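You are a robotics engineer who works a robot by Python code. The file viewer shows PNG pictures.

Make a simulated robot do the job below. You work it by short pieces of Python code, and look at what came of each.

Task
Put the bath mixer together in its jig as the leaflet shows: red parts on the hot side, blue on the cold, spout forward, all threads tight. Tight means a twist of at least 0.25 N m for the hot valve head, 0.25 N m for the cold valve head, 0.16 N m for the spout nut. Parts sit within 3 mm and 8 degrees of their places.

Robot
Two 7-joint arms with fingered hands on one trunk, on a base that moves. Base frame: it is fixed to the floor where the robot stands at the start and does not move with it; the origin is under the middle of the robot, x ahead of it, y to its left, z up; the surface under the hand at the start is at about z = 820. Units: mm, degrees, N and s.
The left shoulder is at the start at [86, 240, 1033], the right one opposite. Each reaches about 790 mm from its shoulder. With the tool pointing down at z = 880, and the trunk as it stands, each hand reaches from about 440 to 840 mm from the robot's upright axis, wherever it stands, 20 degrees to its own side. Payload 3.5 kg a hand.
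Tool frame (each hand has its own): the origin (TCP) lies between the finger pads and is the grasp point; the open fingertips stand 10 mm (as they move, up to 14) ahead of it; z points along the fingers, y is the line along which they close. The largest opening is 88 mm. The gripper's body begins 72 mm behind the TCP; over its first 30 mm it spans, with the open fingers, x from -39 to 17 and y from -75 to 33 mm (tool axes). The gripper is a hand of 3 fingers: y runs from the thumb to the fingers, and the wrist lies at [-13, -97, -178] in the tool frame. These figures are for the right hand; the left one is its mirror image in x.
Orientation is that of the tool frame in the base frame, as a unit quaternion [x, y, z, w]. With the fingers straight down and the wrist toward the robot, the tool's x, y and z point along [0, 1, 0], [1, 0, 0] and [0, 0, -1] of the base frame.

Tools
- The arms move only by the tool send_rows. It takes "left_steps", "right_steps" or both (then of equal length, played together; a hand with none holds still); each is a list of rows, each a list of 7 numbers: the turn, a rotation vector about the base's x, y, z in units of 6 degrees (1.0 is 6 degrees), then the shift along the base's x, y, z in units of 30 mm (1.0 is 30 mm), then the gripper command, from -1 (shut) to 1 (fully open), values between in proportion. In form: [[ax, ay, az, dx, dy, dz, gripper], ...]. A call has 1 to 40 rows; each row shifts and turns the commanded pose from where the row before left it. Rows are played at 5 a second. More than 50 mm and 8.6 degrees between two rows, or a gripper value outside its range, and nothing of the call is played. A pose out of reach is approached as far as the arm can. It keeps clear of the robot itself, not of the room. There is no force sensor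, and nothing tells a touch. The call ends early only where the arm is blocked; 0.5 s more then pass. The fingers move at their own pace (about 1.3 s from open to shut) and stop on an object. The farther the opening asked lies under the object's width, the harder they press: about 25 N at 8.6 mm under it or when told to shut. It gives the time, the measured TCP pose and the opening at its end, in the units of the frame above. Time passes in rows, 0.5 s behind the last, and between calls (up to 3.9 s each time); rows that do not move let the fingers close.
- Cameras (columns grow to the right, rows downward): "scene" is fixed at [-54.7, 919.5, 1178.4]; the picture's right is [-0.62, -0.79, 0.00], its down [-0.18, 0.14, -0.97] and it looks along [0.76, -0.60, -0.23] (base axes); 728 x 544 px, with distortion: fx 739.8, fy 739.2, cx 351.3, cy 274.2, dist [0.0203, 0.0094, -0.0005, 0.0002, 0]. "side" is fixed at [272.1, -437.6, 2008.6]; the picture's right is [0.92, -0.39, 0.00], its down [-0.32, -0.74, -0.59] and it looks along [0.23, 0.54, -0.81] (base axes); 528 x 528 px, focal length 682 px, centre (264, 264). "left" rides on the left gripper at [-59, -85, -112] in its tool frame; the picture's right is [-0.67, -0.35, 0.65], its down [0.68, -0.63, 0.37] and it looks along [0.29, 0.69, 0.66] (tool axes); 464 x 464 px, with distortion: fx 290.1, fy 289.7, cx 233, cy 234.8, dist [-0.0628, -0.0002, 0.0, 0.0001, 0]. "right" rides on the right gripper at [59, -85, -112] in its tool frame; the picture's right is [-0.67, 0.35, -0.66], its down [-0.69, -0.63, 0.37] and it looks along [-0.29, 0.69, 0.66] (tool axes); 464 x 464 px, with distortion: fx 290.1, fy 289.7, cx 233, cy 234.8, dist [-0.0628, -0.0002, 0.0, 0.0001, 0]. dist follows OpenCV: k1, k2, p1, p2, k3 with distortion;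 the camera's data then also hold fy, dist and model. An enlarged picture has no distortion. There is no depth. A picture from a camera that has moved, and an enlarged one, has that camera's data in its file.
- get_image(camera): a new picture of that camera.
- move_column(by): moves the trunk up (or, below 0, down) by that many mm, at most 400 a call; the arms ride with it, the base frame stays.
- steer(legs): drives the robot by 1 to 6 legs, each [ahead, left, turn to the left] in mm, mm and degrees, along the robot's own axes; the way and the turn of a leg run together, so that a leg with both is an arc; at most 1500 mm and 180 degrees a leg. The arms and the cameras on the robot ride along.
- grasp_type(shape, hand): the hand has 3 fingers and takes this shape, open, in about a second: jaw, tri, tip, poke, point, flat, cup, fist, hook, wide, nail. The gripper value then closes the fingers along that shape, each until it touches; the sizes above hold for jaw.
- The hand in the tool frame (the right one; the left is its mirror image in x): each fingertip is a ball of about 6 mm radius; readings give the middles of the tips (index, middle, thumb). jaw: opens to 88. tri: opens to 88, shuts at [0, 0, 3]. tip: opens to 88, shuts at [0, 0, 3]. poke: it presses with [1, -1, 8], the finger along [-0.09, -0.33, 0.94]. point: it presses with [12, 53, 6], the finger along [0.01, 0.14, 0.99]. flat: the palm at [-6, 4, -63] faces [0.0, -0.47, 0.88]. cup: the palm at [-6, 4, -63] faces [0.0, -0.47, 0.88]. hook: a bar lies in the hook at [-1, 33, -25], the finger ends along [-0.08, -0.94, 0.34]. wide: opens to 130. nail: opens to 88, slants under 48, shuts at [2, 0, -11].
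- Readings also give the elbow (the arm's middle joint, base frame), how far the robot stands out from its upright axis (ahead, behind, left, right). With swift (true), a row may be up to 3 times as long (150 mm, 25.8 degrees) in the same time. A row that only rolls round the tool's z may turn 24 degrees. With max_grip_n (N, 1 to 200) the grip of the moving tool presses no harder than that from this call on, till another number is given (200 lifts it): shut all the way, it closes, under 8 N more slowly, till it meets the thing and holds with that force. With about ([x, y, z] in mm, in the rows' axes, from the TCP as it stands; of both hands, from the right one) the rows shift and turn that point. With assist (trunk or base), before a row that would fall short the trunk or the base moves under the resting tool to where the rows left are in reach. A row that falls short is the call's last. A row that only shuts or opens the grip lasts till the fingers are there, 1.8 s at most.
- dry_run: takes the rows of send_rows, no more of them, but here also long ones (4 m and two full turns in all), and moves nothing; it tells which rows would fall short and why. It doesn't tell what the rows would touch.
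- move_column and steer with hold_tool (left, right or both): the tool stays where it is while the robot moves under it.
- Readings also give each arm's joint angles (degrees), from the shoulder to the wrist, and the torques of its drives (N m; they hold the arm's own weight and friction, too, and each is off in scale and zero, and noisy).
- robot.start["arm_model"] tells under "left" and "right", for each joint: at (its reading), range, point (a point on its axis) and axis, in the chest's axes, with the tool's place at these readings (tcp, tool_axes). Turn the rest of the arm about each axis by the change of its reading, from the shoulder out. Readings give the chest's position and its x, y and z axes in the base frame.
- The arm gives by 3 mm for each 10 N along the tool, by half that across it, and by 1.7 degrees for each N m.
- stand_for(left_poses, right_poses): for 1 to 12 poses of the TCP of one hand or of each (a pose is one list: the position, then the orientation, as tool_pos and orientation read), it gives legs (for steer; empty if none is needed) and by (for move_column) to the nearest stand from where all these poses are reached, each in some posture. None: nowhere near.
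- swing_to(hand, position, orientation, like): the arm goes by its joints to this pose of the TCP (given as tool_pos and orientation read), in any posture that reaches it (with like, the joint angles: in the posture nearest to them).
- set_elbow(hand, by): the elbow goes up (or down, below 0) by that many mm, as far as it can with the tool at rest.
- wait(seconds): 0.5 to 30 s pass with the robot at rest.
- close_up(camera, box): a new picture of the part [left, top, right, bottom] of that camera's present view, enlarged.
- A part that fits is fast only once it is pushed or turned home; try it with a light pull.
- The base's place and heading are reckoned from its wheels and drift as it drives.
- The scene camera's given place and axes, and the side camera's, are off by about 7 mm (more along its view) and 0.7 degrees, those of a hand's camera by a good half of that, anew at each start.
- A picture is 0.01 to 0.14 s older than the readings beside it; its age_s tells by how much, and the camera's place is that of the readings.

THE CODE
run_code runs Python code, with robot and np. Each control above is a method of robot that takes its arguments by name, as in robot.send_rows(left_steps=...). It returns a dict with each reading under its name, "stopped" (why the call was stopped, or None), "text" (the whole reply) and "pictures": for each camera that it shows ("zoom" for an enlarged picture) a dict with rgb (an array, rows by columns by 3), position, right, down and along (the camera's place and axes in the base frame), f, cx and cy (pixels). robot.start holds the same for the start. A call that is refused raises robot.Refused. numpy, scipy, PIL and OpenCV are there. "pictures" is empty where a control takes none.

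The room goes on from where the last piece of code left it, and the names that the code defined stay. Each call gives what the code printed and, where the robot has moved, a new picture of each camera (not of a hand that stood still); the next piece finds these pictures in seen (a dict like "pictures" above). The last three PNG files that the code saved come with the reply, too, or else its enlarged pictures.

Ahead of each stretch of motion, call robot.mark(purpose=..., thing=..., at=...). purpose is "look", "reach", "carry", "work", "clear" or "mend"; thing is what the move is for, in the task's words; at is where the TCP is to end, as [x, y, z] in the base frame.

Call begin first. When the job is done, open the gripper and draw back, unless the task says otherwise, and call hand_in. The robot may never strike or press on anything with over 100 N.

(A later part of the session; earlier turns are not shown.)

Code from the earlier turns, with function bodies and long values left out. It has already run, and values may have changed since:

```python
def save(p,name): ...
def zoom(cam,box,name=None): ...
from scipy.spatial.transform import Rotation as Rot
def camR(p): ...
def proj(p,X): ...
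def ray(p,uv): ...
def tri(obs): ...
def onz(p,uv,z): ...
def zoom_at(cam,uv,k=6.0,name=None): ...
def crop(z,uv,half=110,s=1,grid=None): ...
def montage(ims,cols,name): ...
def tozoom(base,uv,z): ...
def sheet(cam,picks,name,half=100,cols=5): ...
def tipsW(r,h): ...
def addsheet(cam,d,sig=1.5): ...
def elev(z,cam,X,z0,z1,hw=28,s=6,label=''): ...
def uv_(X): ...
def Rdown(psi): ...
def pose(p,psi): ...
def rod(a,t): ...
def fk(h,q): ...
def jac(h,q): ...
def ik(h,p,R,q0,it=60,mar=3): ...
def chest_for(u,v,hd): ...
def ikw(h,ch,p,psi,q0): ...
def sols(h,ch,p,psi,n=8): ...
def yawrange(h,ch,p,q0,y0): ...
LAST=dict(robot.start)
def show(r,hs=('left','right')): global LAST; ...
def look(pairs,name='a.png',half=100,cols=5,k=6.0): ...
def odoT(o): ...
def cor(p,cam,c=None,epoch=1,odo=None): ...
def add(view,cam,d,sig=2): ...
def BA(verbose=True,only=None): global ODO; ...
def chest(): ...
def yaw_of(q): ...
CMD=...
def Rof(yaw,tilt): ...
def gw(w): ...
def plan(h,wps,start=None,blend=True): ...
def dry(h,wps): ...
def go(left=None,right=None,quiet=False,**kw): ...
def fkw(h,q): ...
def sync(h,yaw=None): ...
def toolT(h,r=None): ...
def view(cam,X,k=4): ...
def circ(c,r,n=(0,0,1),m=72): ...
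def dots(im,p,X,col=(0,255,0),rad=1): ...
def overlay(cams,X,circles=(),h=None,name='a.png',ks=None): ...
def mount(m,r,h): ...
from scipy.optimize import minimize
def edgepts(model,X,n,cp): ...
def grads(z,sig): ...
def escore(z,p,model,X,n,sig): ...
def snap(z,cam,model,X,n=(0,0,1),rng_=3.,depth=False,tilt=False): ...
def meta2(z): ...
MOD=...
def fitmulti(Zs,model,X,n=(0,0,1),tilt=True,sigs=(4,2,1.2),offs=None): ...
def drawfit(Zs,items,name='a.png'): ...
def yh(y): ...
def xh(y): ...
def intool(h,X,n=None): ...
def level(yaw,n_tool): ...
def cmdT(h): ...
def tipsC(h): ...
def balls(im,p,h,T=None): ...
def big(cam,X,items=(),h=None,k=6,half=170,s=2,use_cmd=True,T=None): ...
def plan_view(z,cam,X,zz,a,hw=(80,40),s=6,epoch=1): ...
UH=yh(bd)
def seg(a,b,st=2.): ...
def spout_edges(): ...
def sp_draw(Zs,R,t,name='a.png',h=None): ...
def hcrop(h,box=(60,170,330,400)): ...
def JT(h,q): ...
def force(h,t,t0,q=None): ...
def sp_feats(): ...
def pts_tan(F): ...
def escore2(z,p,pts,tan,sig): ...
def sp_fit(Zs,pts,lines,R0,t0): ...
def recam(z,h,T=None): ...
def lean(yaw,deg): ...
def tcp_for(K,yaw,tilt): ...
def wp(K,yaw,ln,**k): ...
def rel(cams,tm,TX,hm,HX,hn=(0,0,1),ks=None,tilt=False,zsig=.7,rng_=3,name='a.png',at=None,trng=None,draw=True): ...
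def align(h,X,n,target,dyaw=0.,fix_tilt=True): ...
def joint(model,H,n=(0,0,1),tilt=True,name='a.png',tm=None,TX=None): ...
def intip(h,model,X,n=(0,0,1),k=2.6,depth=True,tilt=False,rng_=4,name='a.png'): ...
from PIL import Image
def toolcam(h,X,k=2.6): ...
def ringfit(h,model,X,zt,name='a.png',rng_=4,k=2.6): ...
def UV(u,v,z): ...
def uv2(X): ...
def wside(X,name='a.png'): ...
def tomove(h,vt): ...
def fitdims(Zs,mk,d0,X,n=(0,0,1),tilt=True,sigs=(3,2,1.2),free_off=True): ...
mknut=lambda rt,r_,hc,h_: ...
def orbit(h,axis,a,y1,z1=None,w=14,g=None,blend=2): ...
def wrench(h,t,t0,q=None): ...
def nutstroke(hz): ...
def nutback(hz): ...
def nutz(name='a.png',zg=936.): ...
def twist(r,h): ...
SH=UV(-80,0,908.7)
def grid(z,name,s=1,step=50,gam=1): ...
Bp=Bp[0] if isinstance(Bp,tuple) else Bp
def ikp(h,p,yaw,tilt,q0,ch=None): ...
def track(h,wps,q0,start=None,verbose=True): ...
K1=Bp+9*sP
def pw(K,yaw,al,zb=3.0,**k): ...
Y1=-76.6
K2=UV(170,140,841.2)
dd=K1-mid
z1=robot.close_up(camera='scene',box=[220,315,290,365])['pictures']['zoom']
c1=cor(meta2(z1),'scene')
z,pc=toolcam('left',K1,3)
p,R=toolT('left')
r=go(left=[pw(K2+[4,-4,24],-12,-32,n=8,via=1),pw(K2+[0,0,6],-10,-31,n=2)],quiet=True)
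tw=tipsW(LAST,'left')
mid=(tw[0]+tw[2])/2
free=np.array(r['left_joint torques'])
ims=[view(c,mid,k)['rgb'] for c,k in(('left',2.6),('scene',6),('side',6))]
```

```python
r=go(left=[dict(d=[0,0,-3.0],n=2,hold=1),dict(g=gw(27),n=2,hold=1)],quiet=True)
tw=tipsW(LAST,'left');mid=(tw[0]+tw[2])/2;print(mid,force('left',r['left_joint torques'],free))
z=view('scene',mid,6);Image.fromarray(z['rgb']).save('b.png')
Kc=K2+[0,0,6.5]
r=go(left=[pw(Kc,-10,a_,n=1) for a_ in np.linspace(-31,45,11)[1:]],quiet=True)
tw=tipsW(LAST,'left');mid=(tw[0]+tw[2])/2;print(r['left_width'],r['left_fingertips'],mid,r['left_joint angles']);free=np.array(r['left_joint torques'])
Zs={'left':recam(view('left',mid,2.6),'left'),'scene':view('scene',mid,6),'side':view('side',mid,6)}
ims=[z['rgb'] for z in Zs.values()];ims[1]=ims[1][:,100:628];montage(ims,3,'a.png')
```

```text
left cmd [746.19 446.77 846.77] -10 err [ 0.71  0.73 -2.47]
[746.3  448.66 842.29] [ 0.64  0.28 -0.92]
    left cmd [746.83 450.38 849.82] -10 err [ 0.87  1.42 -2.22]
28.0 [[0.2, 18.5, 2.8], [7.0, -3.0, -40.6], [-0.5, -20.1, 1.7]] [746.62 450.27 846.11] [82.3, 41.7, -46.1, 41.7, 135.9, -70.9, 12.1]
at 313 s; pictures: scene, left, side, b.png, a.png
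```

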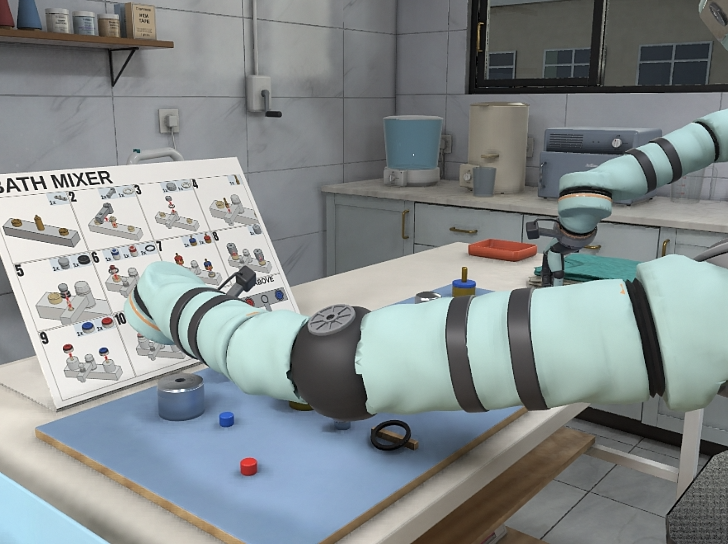

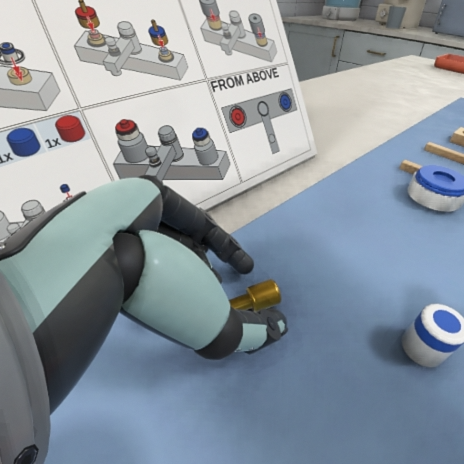

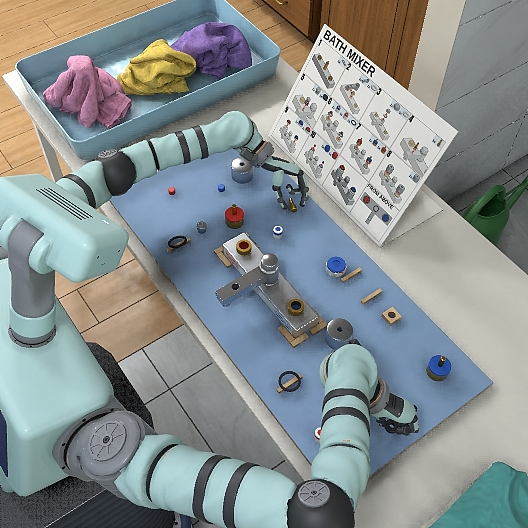

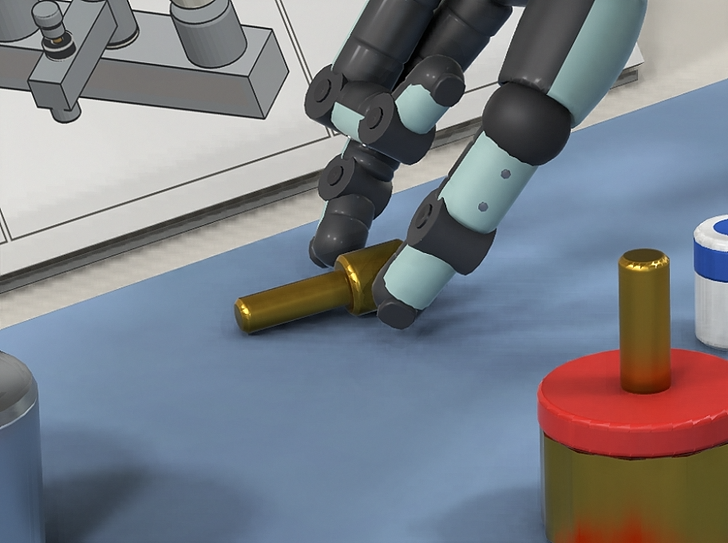

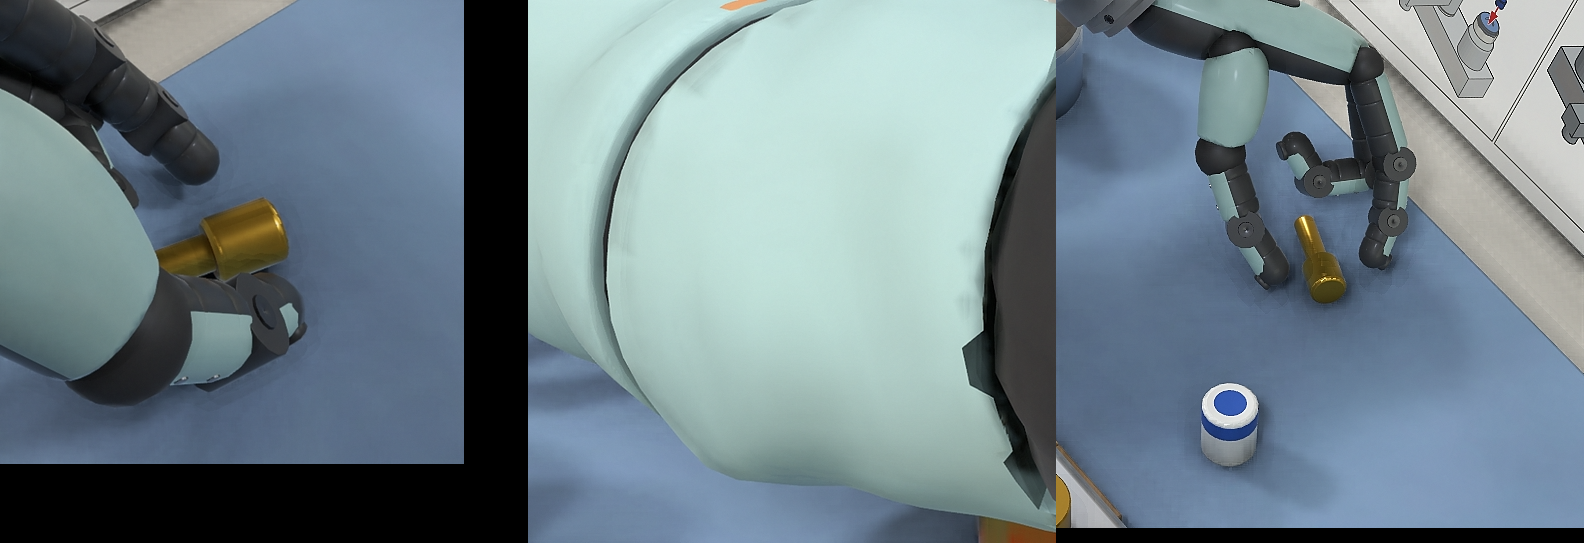

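```python
MOD['pinl']=[('c',0,3.1,'far'),('s',-2,-24,4),('s',-27,-38,7),('c',-39.5,5.9,'all'),('c',-26.2,7,'far')]
def fitpin(Zs,K,az,el,fixel=False,fixz=False,sigs=(4,2,1.2),kd=10):
    ps={c:cor(meta2(z),c) for c,z in Zs.items()}
    def un(x):
        a=np.radians(az+x[3]*2);e=np.radians(el+(0 if fixel else x[4]*2));s=np.array([np.cos(a)*np.cos(e),np.sin(a)*np.cos(e),np.sin(e)]);Kk=np.array(K)+x[:3]*[1,1,0 if fixz else 1];return Kk,s
    x=np.zeros(5)
    for sg_ in sigs:
        x=minimize(lambda x:-sum(escore(Zs[c],ps[c],MOD['pinl'],un(x)[0]+(39.5-kd)*un(x)[1],un(x)[1],sg_) for c in Zs),x,method='Nelder-Mead',options=dict(initial_simplex=np.vstack([x,x+np.eye(5)*sg_*.3]),xatol=.02,fatol=1e-5)).x
    return un(x)
Z2={c:Zs[c] for c in('left','side')};res={}
for c in Z2:
    Kk,s_=fitpin({c:Z2[c]},[746,448,841.1],80,-6.7,True,True);res[c]=(Kk,s_);print(c,Kk,np.degrees(np.arctan2(s_[1],s_[0])))
ims=[]
for c,z in Z2.items():
    pc=cor(meta2(z),c);im=z['rgb'].copy();Kk,s_=res[c];dots(im,pc,edgepts(MOD['pinl'],Kk+29.5*s_,s_,pc['position'])[0],rad=.7);balls(im,pc,'left');ims.append(im)
montage(ims,2,'a.png')
```

```text
left [745.77 449.31 841.1 ] 79.50261435878387
side [745.89 448.19 841.1 ] 78.56638479881401
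at 313 s; pictures: a.png
```

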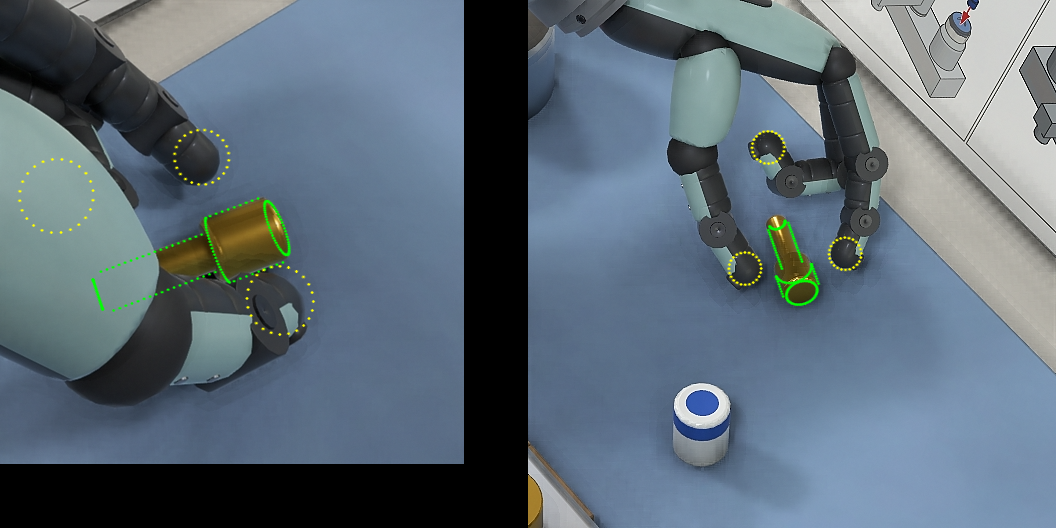

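```python
r=go(left=[dict(d=[-.8,-1.9,-4.4],g=gw(22),n=2)],quiet=True)
tw=tipsW(LAST,'left');mid=(tw[0]+tw[2])/2;print(r['left_width'],r['left_fingertips'],mid,force('left',r['left_joint torques'],free))
z,pc=toolcam('left',mid,3);p,R=toolT('left')
zt_=dict(z);Kk,s_=None,None
def fitpin_tool(z,K,s0,sigs=(4,2,1.2),kd=10,zfix=None):
    pc=cor(meta2(z),'left');s0=np.array(s0,float);e1=np.cross(s0,[0,1,0.]);e1/=np.linalg.norm(e1);e2=np.cross(s0,e1)
    def un(x):
        s=s0+.03*(x[3]*e1+x[4]*e2);return np.array(K)+x[:3],s/np.linalg.norm(s)
    x=np.zeros(5)
    for sg_ in sigs: x=minimize(lambda x:-escore(z,pc,MOD['pinl'],un(x)[0]+(39.5-kd)*un(x)[1],un(x)[1],sg_)+.002*(x[3]**2+x[4]**2),x,method='Nelder-Mead',options=dict(initial_simplex=np.vstack([x,x+np.eye(5)*sg_*.3]),xatol=.02,fatol=1e-5)).x
    Kk,s=un(x);im=z['rgb'].copy();dots(im,pc,edgepts(MOD['pinl'],Kk+(39.5-kd)*s,s,pc['position'])[0],rad=.7);balls(im,pc,'left',np.array(LAST['left_fingertips']));return Kk,s,im,(Kk-pc['position'])/np.linalg.norm(Kk-pc['position'])
Kk,s_,im,v=fitpin_tool(z,[0,-.5,2.7],R.T@res['side'][1]);print(Kk,s_,v,'world dir',R@v,'K-mid world',R@(Kk-np.array(r['left_fingertips'])[[0,2]].mean(0)))
z2=view('side',mid,6);im2=z2['rgb'].copy();balls(im2,cor(meta2(z2),'side'),'left');montage([im,im2],2,'a.png')
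```

```text
left cmd [746.03 448.48 845.42] -10 err [ 1.27  1.42 -2.62]
23.0 [[0.2, 16.9, 2.8], [7.2, -2.6, -38.9], [0.2, -17.7, 1.8]] [746.65 448.52 841.02] [-0.82  0.02  0.64]
[ 1.78 -1.8   2.63] [ 0.78 -0.   -0.62] [0.38 0.53 0.76] world dir [ 0.47 -0.36 -0.81] K-mid world [-1.21  1.12 -1.35]
at 314 s; pictures: scene, left, side, a.png
```

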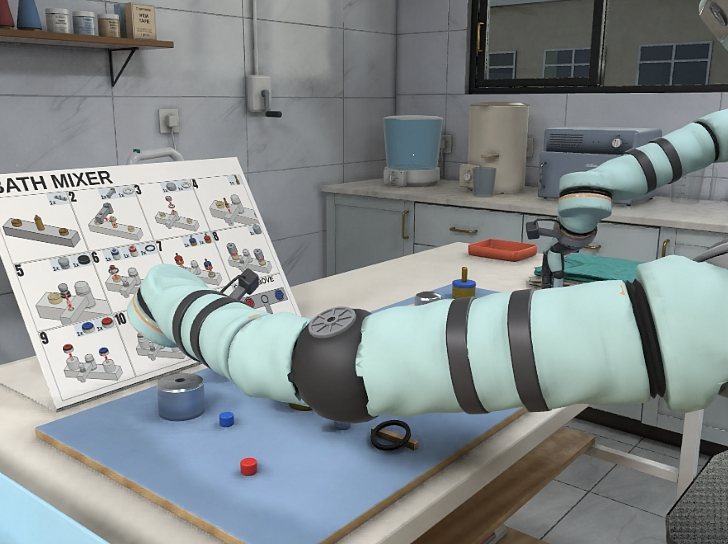

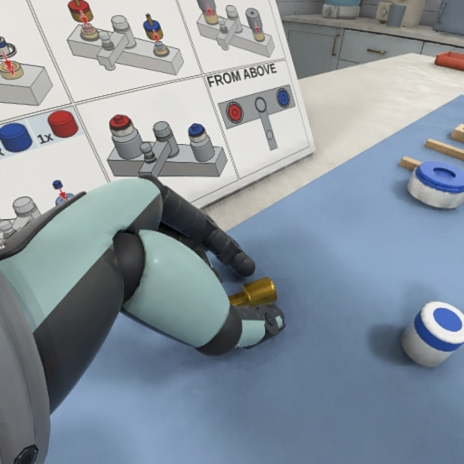

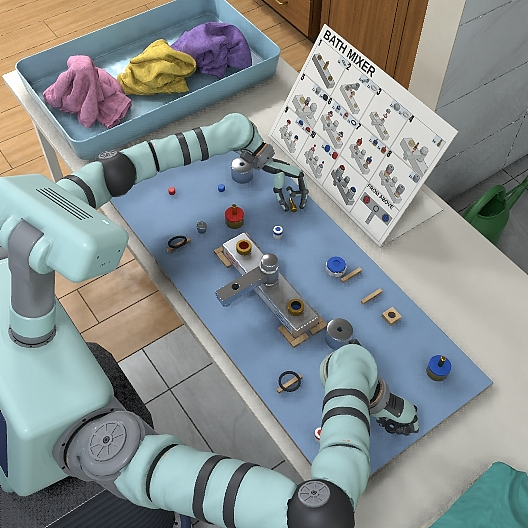

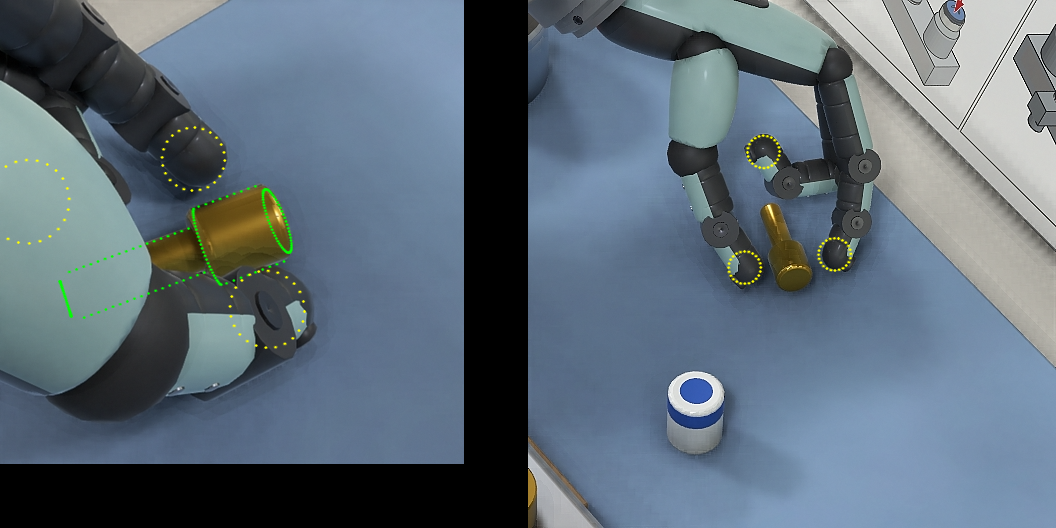

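```python
r=go(left=[dict(d=[-.7,1.0,-.5],n=1),dict(g=-1,n=1,hold=3)],quiet=True,max_grip_n=4)
print(r['left_width'],r['left_fingertips'])
if 6<r['left_width']<14.5:
    robot.mark(purpose='carry',thing='brass pin',at=[531,259,925])
    r=go(left=[dict(d=[0,0,12],n=2)],quiet=True);print(r['left_width'],r['left_fingertips'])
tw=tipsW(LAST,'left');mid=(tw[0]+tw[2])/2
z,pc=toolcam('left',mid,3);p,R=toolT('left')
Kk,s_,im,v=fitpin_tool(z,[0,-1,2.7],[.78,0,-.62]);print(Kk,s_)
z2=view('side',mid,6);im2=z2['rgb'].copy();montage([im,im2],2,'a.png')
```

```text
left cmd [745.33 449.48 844.92] -10 err [ 1.97  1.92 -3.62]
8.9 [[-1.5, 9.7, 3.8], [7.3, -3.8, -43.8], [1.0, -13.5, 3.5]]
    left cmd [745.33 449.48 856.92] -10 err [ 0.87  1.12 -2.82]
9.0 [[-1.5, 9.7, 3.8], [6.9, -2.3, -44.3], [1.0, -13.5, 3.5]]
[-0.02 -1.5   2.81] [ 0.77  0.01 -0.63]
at 317 s; pictures: scene, left, side, a.png
```

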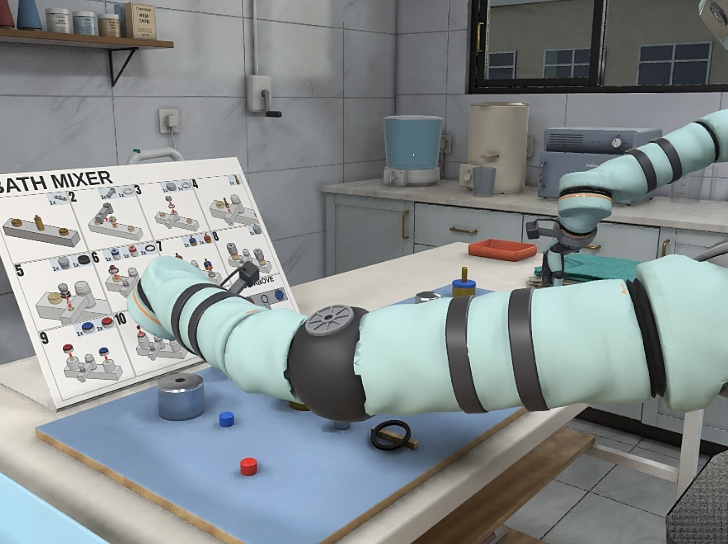

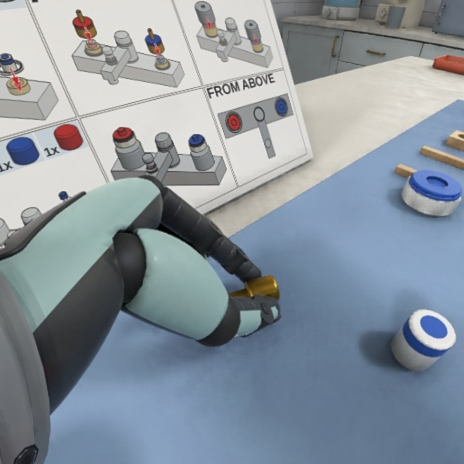

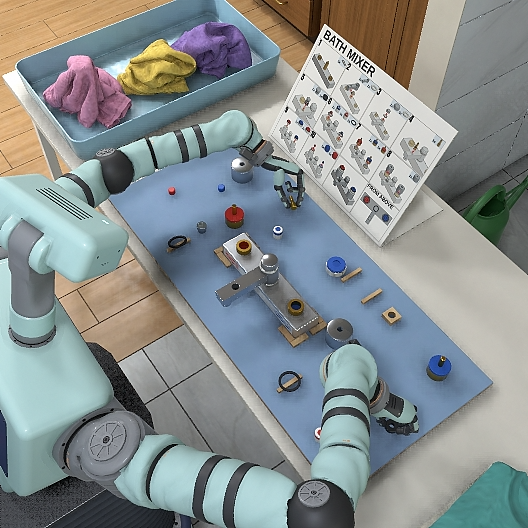

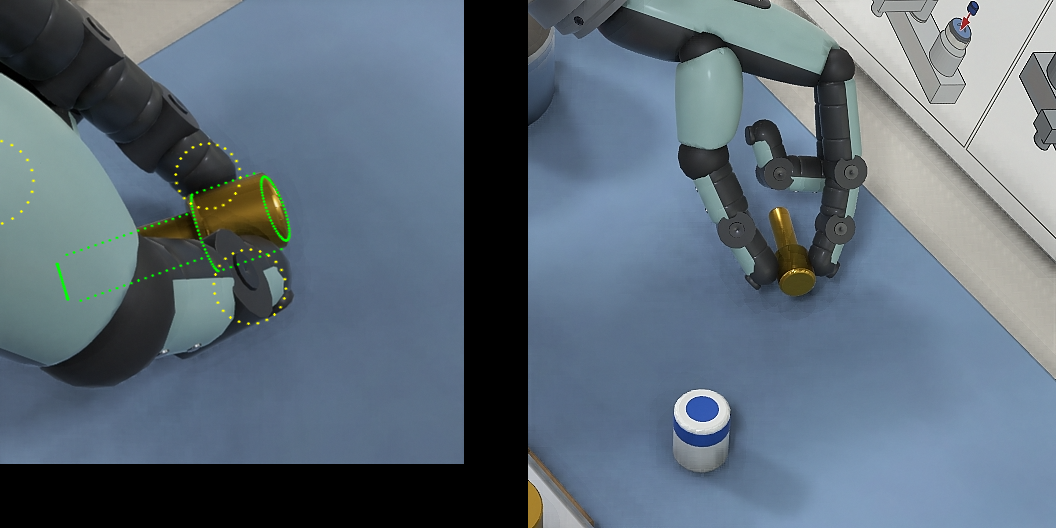

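```python
KT=np.array([0,-1.5,2.8]);ST=np.array([.77,.01,-.63]);ST/=np.linalg.norm(ST)
def pwk(K,yaw,al,**k):
    tl=-al*yh(yaw);return dict(p=np.array(K)-Rof(yaw,tl).apply(KT),yaw=yaw,tilt=tl,**k)
Kh=SH+[-1,-1,16+2.5]
W_=[pwk([730,440,925],-12,30,n=3,via=1),pwk([640,365,975],-20,-8,n=5,via=1),pwk(Kh+[6,8,26],-30,-48,n=6,via=1),pwk(Kh,-30,-50.7,n=3)]
dry('left',W_)
r=go(left=W_,quiet=True);print(r['left_width'],r['left_fingertips'],r['left_joint angles'])
p,R=toolT('left');Kw=p+R@KT;print(Kw,R@ST)
Zs={'left':recam(view('left',Kw,2.6),'left'),'scene':view('scene',Kw,6),'side':view('side',Kw,6)}
ims=[z['rgb'] for z in Zs.values()];ims[1]=ims[1][:,100:628];montage(ims,3,'a.png')
```

```text
17 every row is in reach
    left cmd [530.53 255.42 928.97] -30 err [ 1.07 -0.12 -2.87]
10.7 [[-1.5, 9.7, 3.8], [7.1, -2.9, -45.8], [-0.3, -12.2, 1.7]] [131.6, 29.4, -95.5, 124.3, 95.9, -120.3, 106.5]
[531.39 257.93 924.34] [ 0.01 -0.01  1.  ]
at 321 s; pictures: scene, left, side, a.png
```

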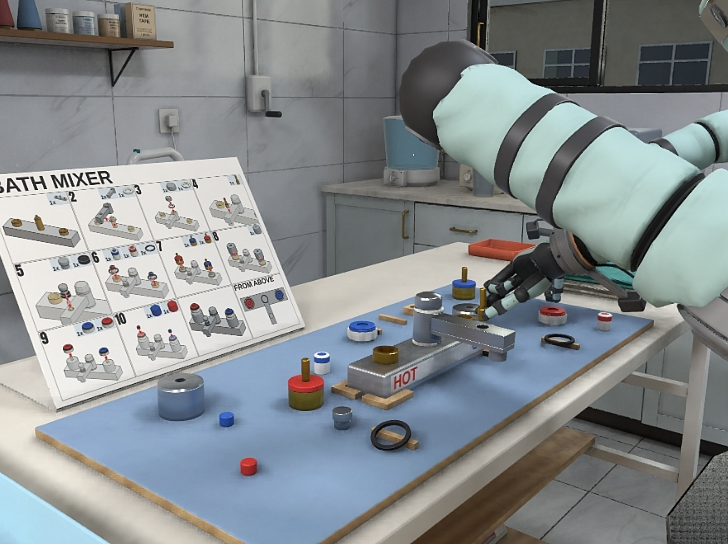

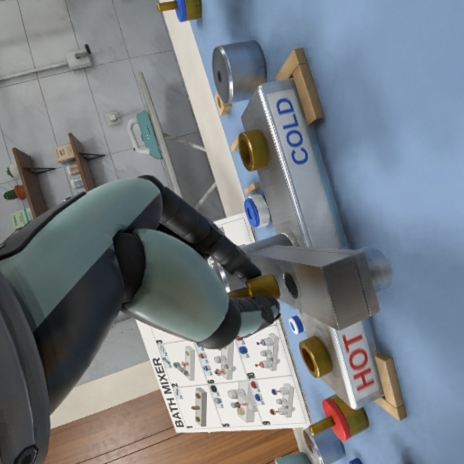

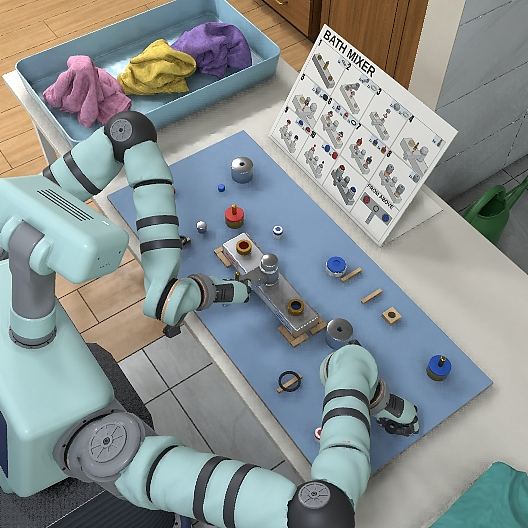

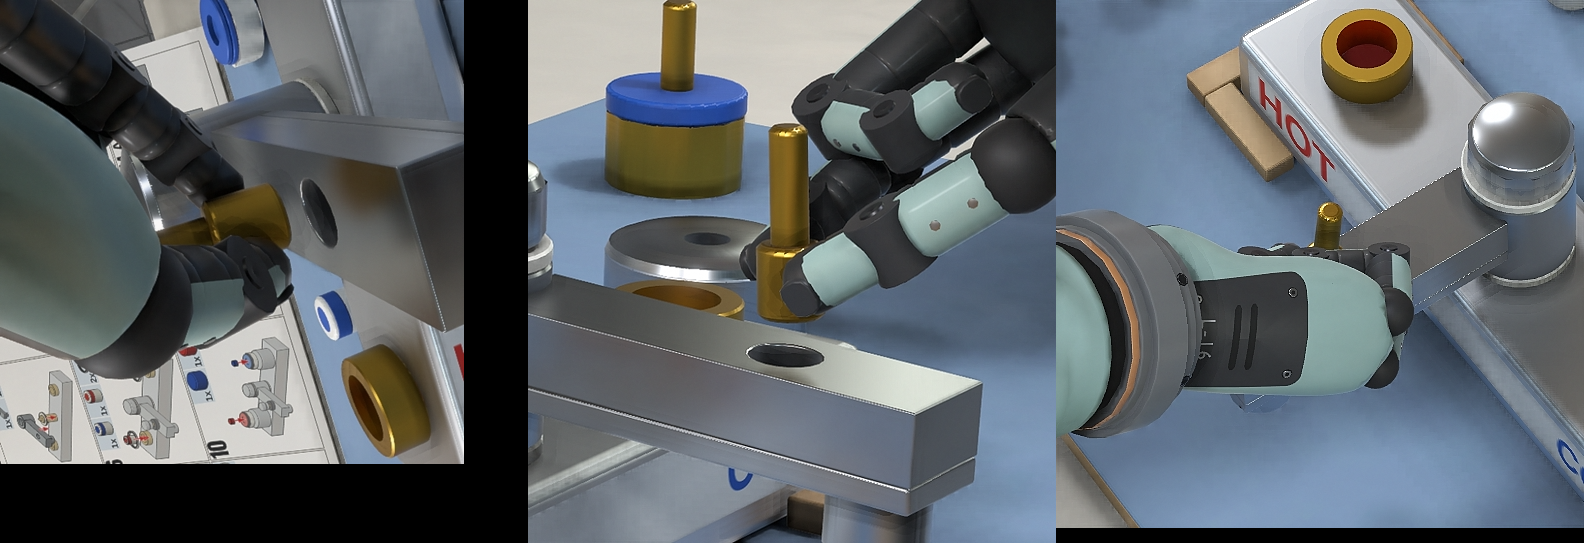

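```python
MOD['shole']=[('c',0,7.6,'all')]
MOD['pinb']=[('c',0,6.3,'near'),('s',1.5,12.5,7),('s',16,37,4)]   # origin: base face centre
Fb=Kw-[0,0,10]+[0,0,2]
H=rel(['left','scene'],MOD['shole'],SH,MOD['pinb'],Fb,zsig=3,rng_=2.5,tilt='all',trng=3,ks={'left':3})
H2,n2=joint(MOD['pinb'],H,name='b.png',tm=MOD['shole']);print(H2-SH,np.degrees(n2))
```

```text
left target off [-1.59  1.13 -2.83] held d [ 0.9  -1.2   0.83] at guess z -> [3.49 0.17 0.  ] tilt [ 0.4 -2.7]
scene target off [-0.27  0.47 -1.74] held d [ 0.35 -0.19  1.25] at guess z -> [ 3.13 -3.36  0.  ] tilt [0.4 4.3]
held at [532.51 256.84 917.15] held-target [ 1.2  -2.21  8.45] res [ 0.3  0.1 -0.1  0.1 -0.2  0.1  0.3]
[ 1.21 -2.37  7.99] [ 4.62 -0.06 57.11]
at 321 s; pictures: a.png, b.png
```

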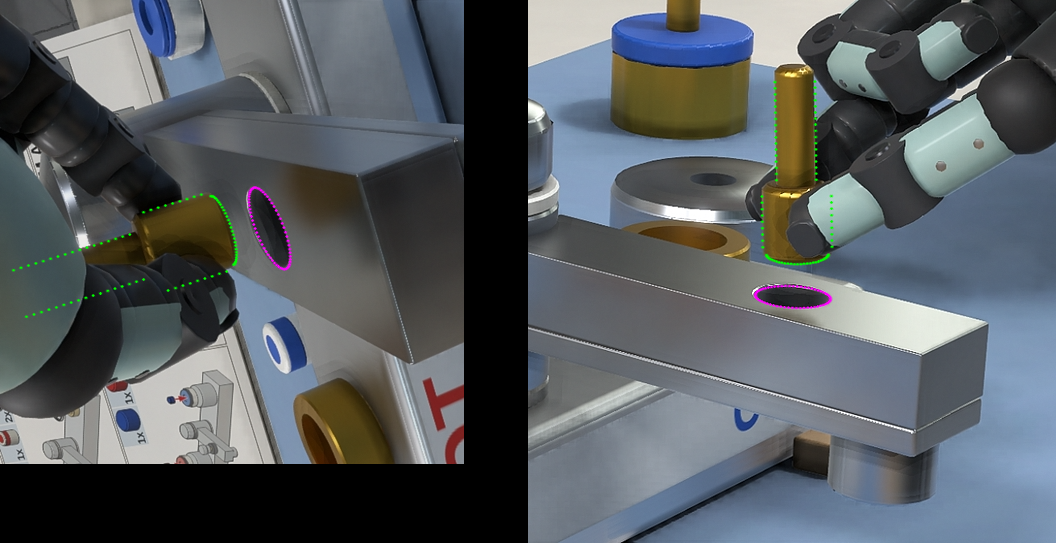

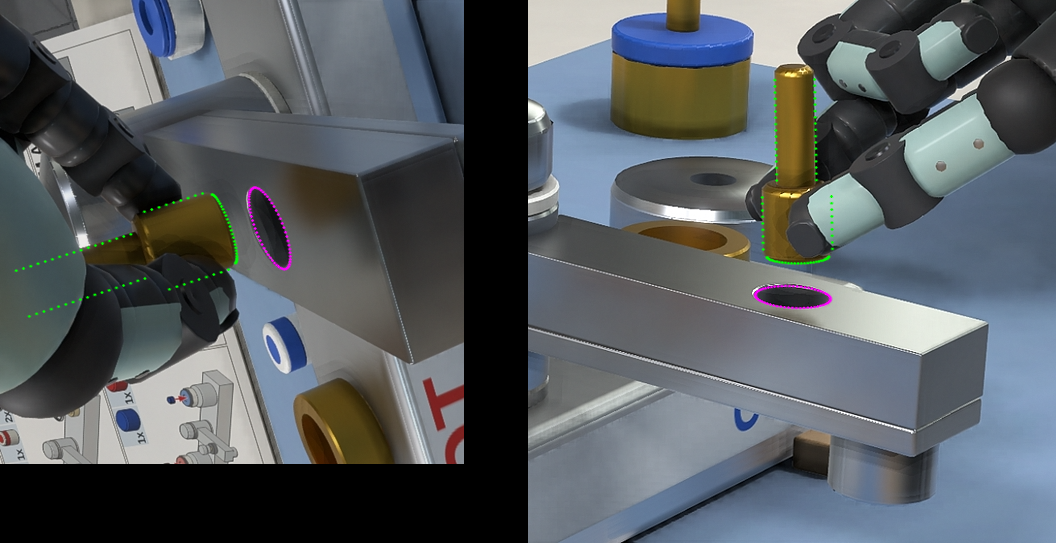

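```python
def fixpose(h,X,n,target,gain=1.,**k):
    """X,n: measured held point and axis (base frame, X consistent with cmd pose to a few mm); returns waypoint"""
    n=np.array(n,float)/np.linalg.norm(n);ax=np.cross(n,[0,0,1.]);Rc=Rot.from_rotvec(ax/ max(np.linalg.norm(ax),1e-9)*np.arcsin(np.linalg.norm(ax))*gain)
    Rn=Rc*Rof(CMD[h]['yaw'],CMD[h]['tilt']);tl=np.degrees((Rn*Rdown(CMD[h]['yaw']).inv()).as_rotvec())
    return dict(p=np.array(target)+Rc.apply(CMD[h]['p']-np.array(X)),tilt=tl,**k)
Hm=(H+H2)/2
r=go(left=[fixpose('left',Hm,n2,SH+[0,0,2],.9,n=2)],quiet=True);free=np.array(r['left_joint torques'])
H=rel(['left','scene'],MOD['shole'],SH,MOD['pinb'],SH+[0,0,2],zsig=2,rng_=2,tilt='all',trng=3,ks={'left':3})
H2,n2=joint(MOD['pinb'],H,name='b.png',tm=MOD['shole']);print(H2-SH,np.degrees(n2))
```

```text
Traceback (most recent call last):
  File "code157", line 7, in <module>
    r=go(left=[fixpose('left',Hm,n2,SH+[0,0,2],.9,n=2)],quiet=True);free=np.array(r['left_joint torques'])
               ~~~~~~~^^^^^^^^^^^^^^^^^^^^^^^^^^^^^^^^
TypeError: fixpose() got multiple values for argument 'n'
at 321 s; pictures: none, as the robot has not moved
```

```python
def fixpose(h,X,ax_,target,gain=1.,**k):
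    n=np.array(ax_,float)/np.linalg.norm(ax_);ax=np.cross(n,[0,0,1.]);Rc=Rot.from_rotvec(ax/ max(np.linalg.norm(ax),1e-9)*np.arcsin(np.linalg.norm(ax))*gain)
    Rn=Rc*Rof(CMD[h]['yaw'],CMD[h]['tilt']);tl=np.degrees((Rn*Rdown(CMD[h]['yaw']).inv()).as_rotvec())
    return dict(p=np.array(target)+Rc.apply(CMD[h]['p']-np.array(X)),tilt=tl,**k)
r=go(left=[fixpose('left',Hm,n2,SH+[0,0,2],.9,n=2)],quiet=True);free=np.array(r['left_joint torques'])
H=rel(['left','scene'],MOD['shole'],SH,MOD['pinb'],SH+[0,0,2],zsig=2,rng_=2,tilt='all',trng=3,ks={'left':3})
H2,n2=joint(MOD['pinb'],H,name='b.png',tm=MOD['shole']);print(H2-SH,np.degrees(n2))
```

```text
left cmd [528.46 257.72 922.58] -30 err [ 1.24  1.28 -3.68]
left target off [-1.15  1.84 -1.18] held d [-0.19 -0.81 -2.78] at guess z -> [-13.12  -7.35   0.  ] tilt [5.2 1.8]
scene target off [-0.25  0.5  -1.77] held d [ 0.24  0.29 -0.2 ] at guess z -> [-0.2   0.78  0.  ] tilt [0.9 0.2]
held at [532.09 258.46 908.73] held-target [ 0.78 -0.59  0.03] res [-1.   0.1 -0.1  1.  -3.9  0.6  4.7]
[ 0.45 -0.3  -0.65] [ 1.87 -0.33 57.26]
at 322 s; pictures: scene, left, side, a.png, b.png
```

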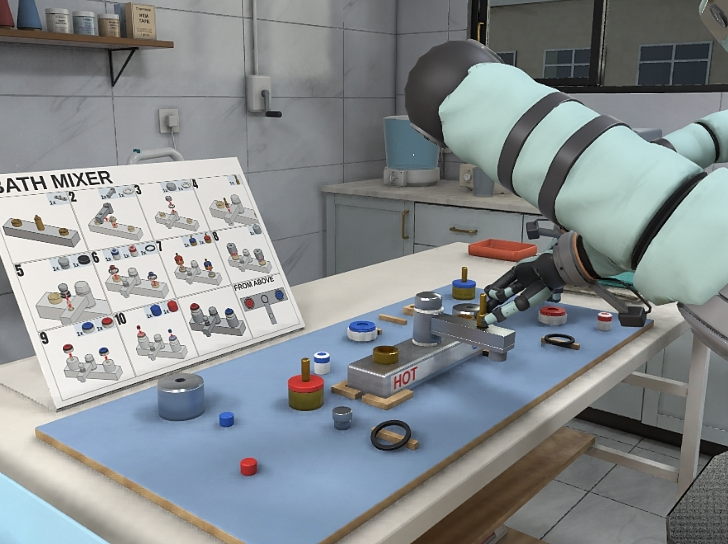

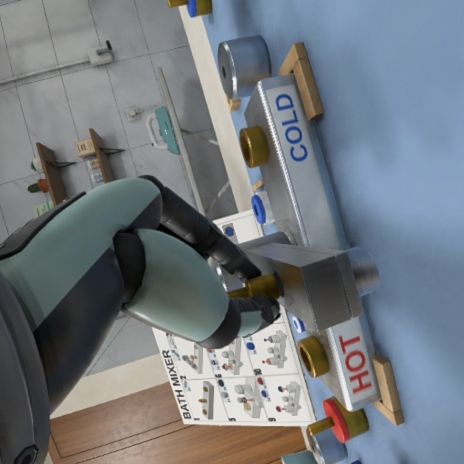

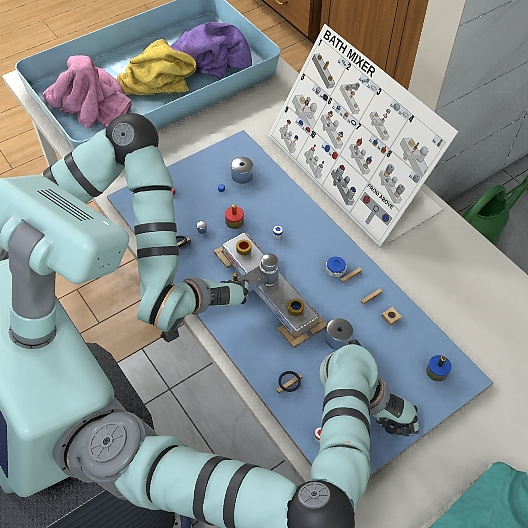

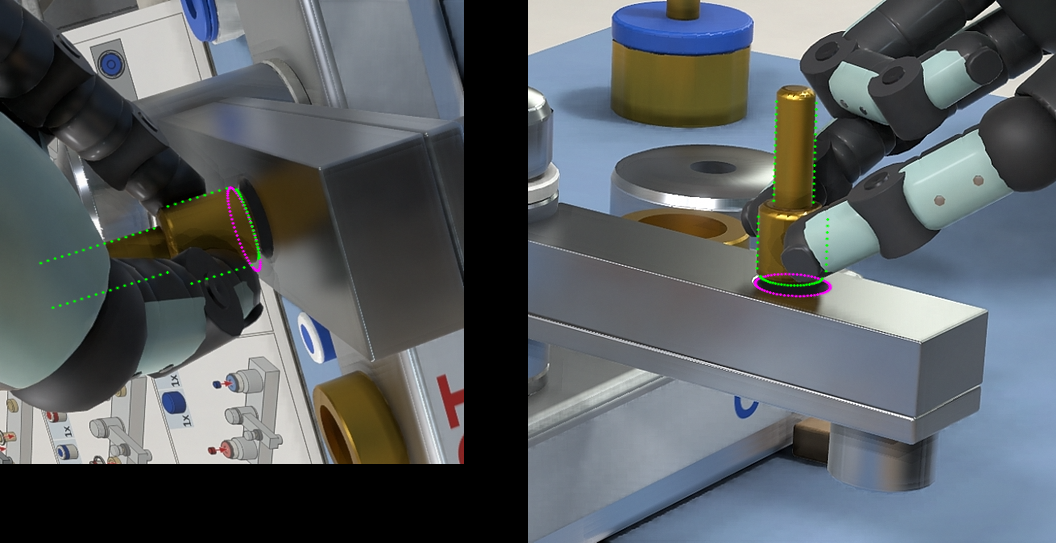

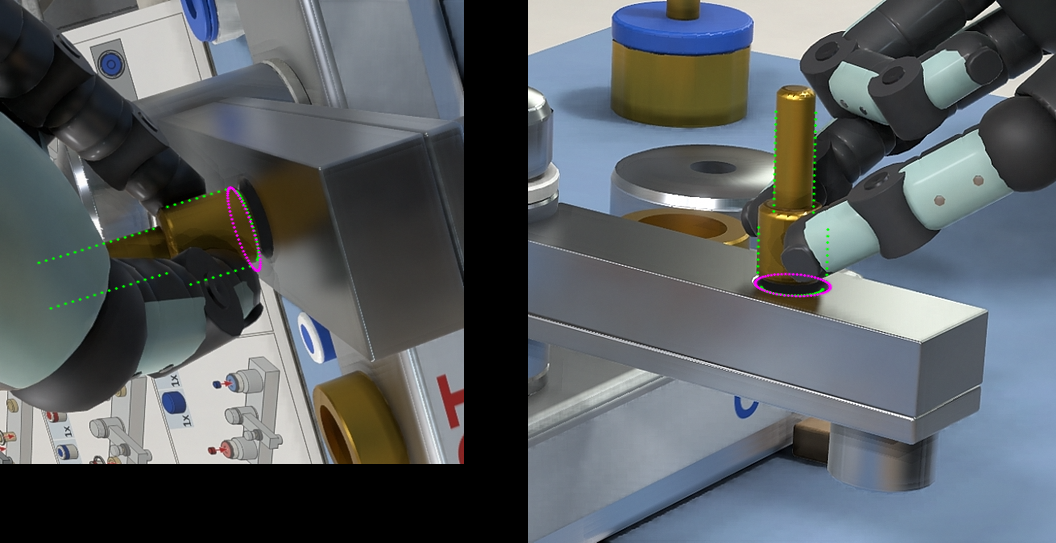

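```python
MOD['sholen']=[('c',0,7.6,'near')]
SH2=SH+[-.6,.8,-2.2]
H=rel(['left','scene'],MOD['sholen'],SH2+[0,0,-.8],MOD['pinb'],SH2+[0,0,1.4],zsig=2,rng_=1.5,tilt=False,trng=1.2,ks={'left':4})
```

```text
left target off [-0.16 -0.21 -1.06] held d [-0.27  0.4  -0.32] at guess z -> [-1.63 -0.27  0.  ] tilt [0. 0.]
scene target off [ 0.22 -0.31  1.22] held d [ 0.46  0.55 -0.35] at guess z -> [-0.3   1.42  0.  ] tilt [0. 0.]
held at [531.04 260.53 907.51] held-target [0.33 0.68 1.81] res [-0.2  0.   0.1  0.1 -0.3  0.   0.3]
at 322 s; pictures: a.png
```

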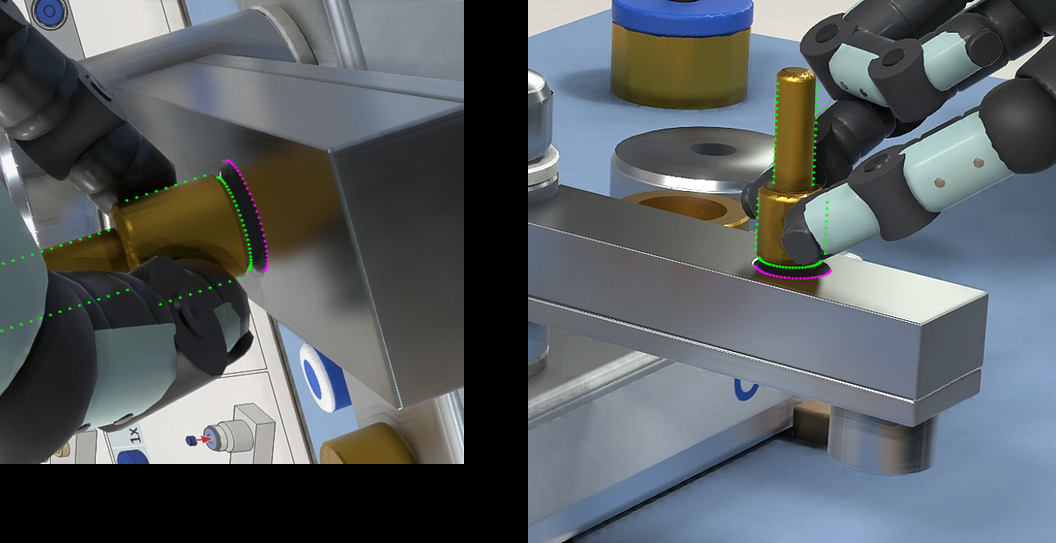

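```python
robot.mark(purpose='carry',thing='brass pin',at=[528,257,918])
r=go(left=[dict(d=[-.1,-.7,-.6],n=1),dict(d=[0,0,-4.0],n=2)],quiet=True);print(force('left',r['left_joint torques'],free),r['left_width'])
ims=[view(c,SH2,k)['rgb'] for c,k in(('left',3.5),('scene',6))];ims[1]=ims[1][:,100:628];montage(ims,2,'b.png')
```

```text
left cmd [528.36 257.02 917.98] -30 err [ 1.74  1.78 -3.38]
[-1.08  0.52 -0.69] 10.9
at 323 s; pictures: scene, left, side, b.png
```

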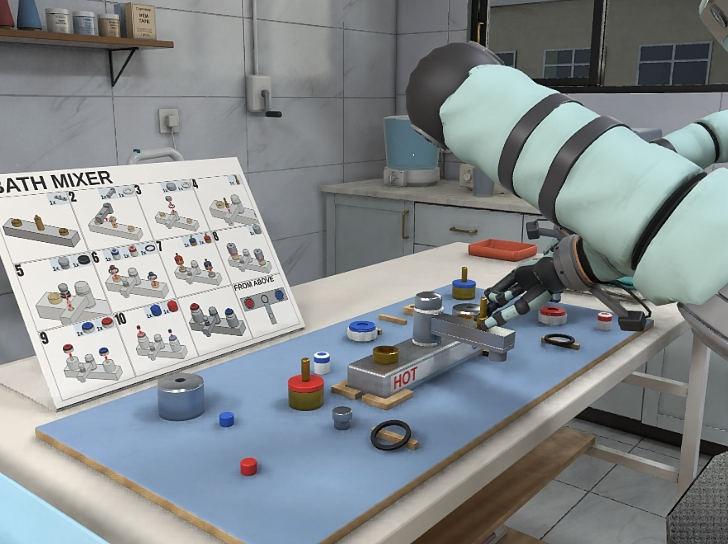

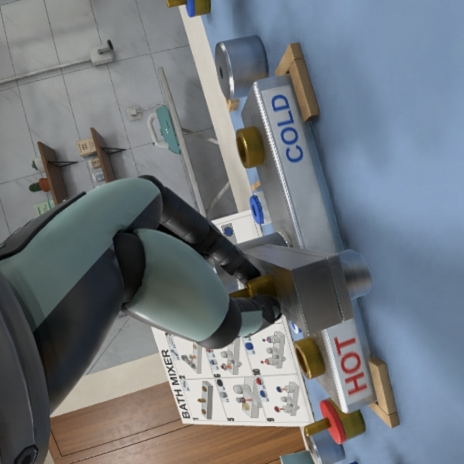

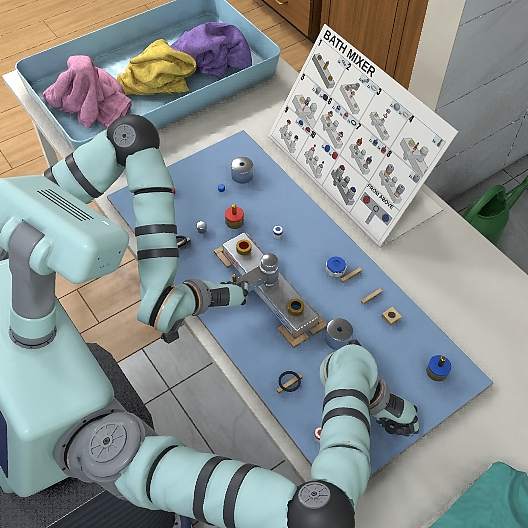

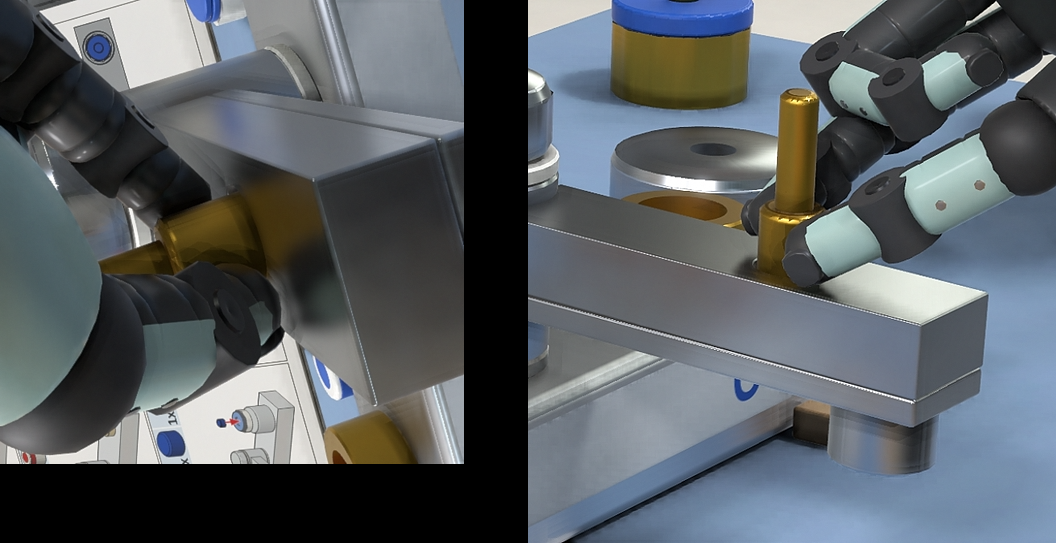

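```python
robot.mark(purpose='clear',thing='brass pin',at=[528,257,920])
r=go(left=[dict(g=gw(26),n=2),dict(d=[0,0,2],n=1)],quiet=True);print(r['left_width'])
ims=[view(c,SH2,k)['rgb'] for c,k in(('left',3.5),('scene',6))];ims[1]=ims[1][:,100:628];montage(ims,2,'b.png')
print(r['right_width'],r['right_fingertips'])
```

```text
left cmd [528.36 257.02 919.98] -30 err [ 1.64  1.88 -3.88]
26.7
17.5 [[7.0, 14.5, 3.1], [-7.2, 14.6, 3.1], [0.0, -15.2, 1.7]]
at 324 s; pictures: scene, left, side, b.png
```

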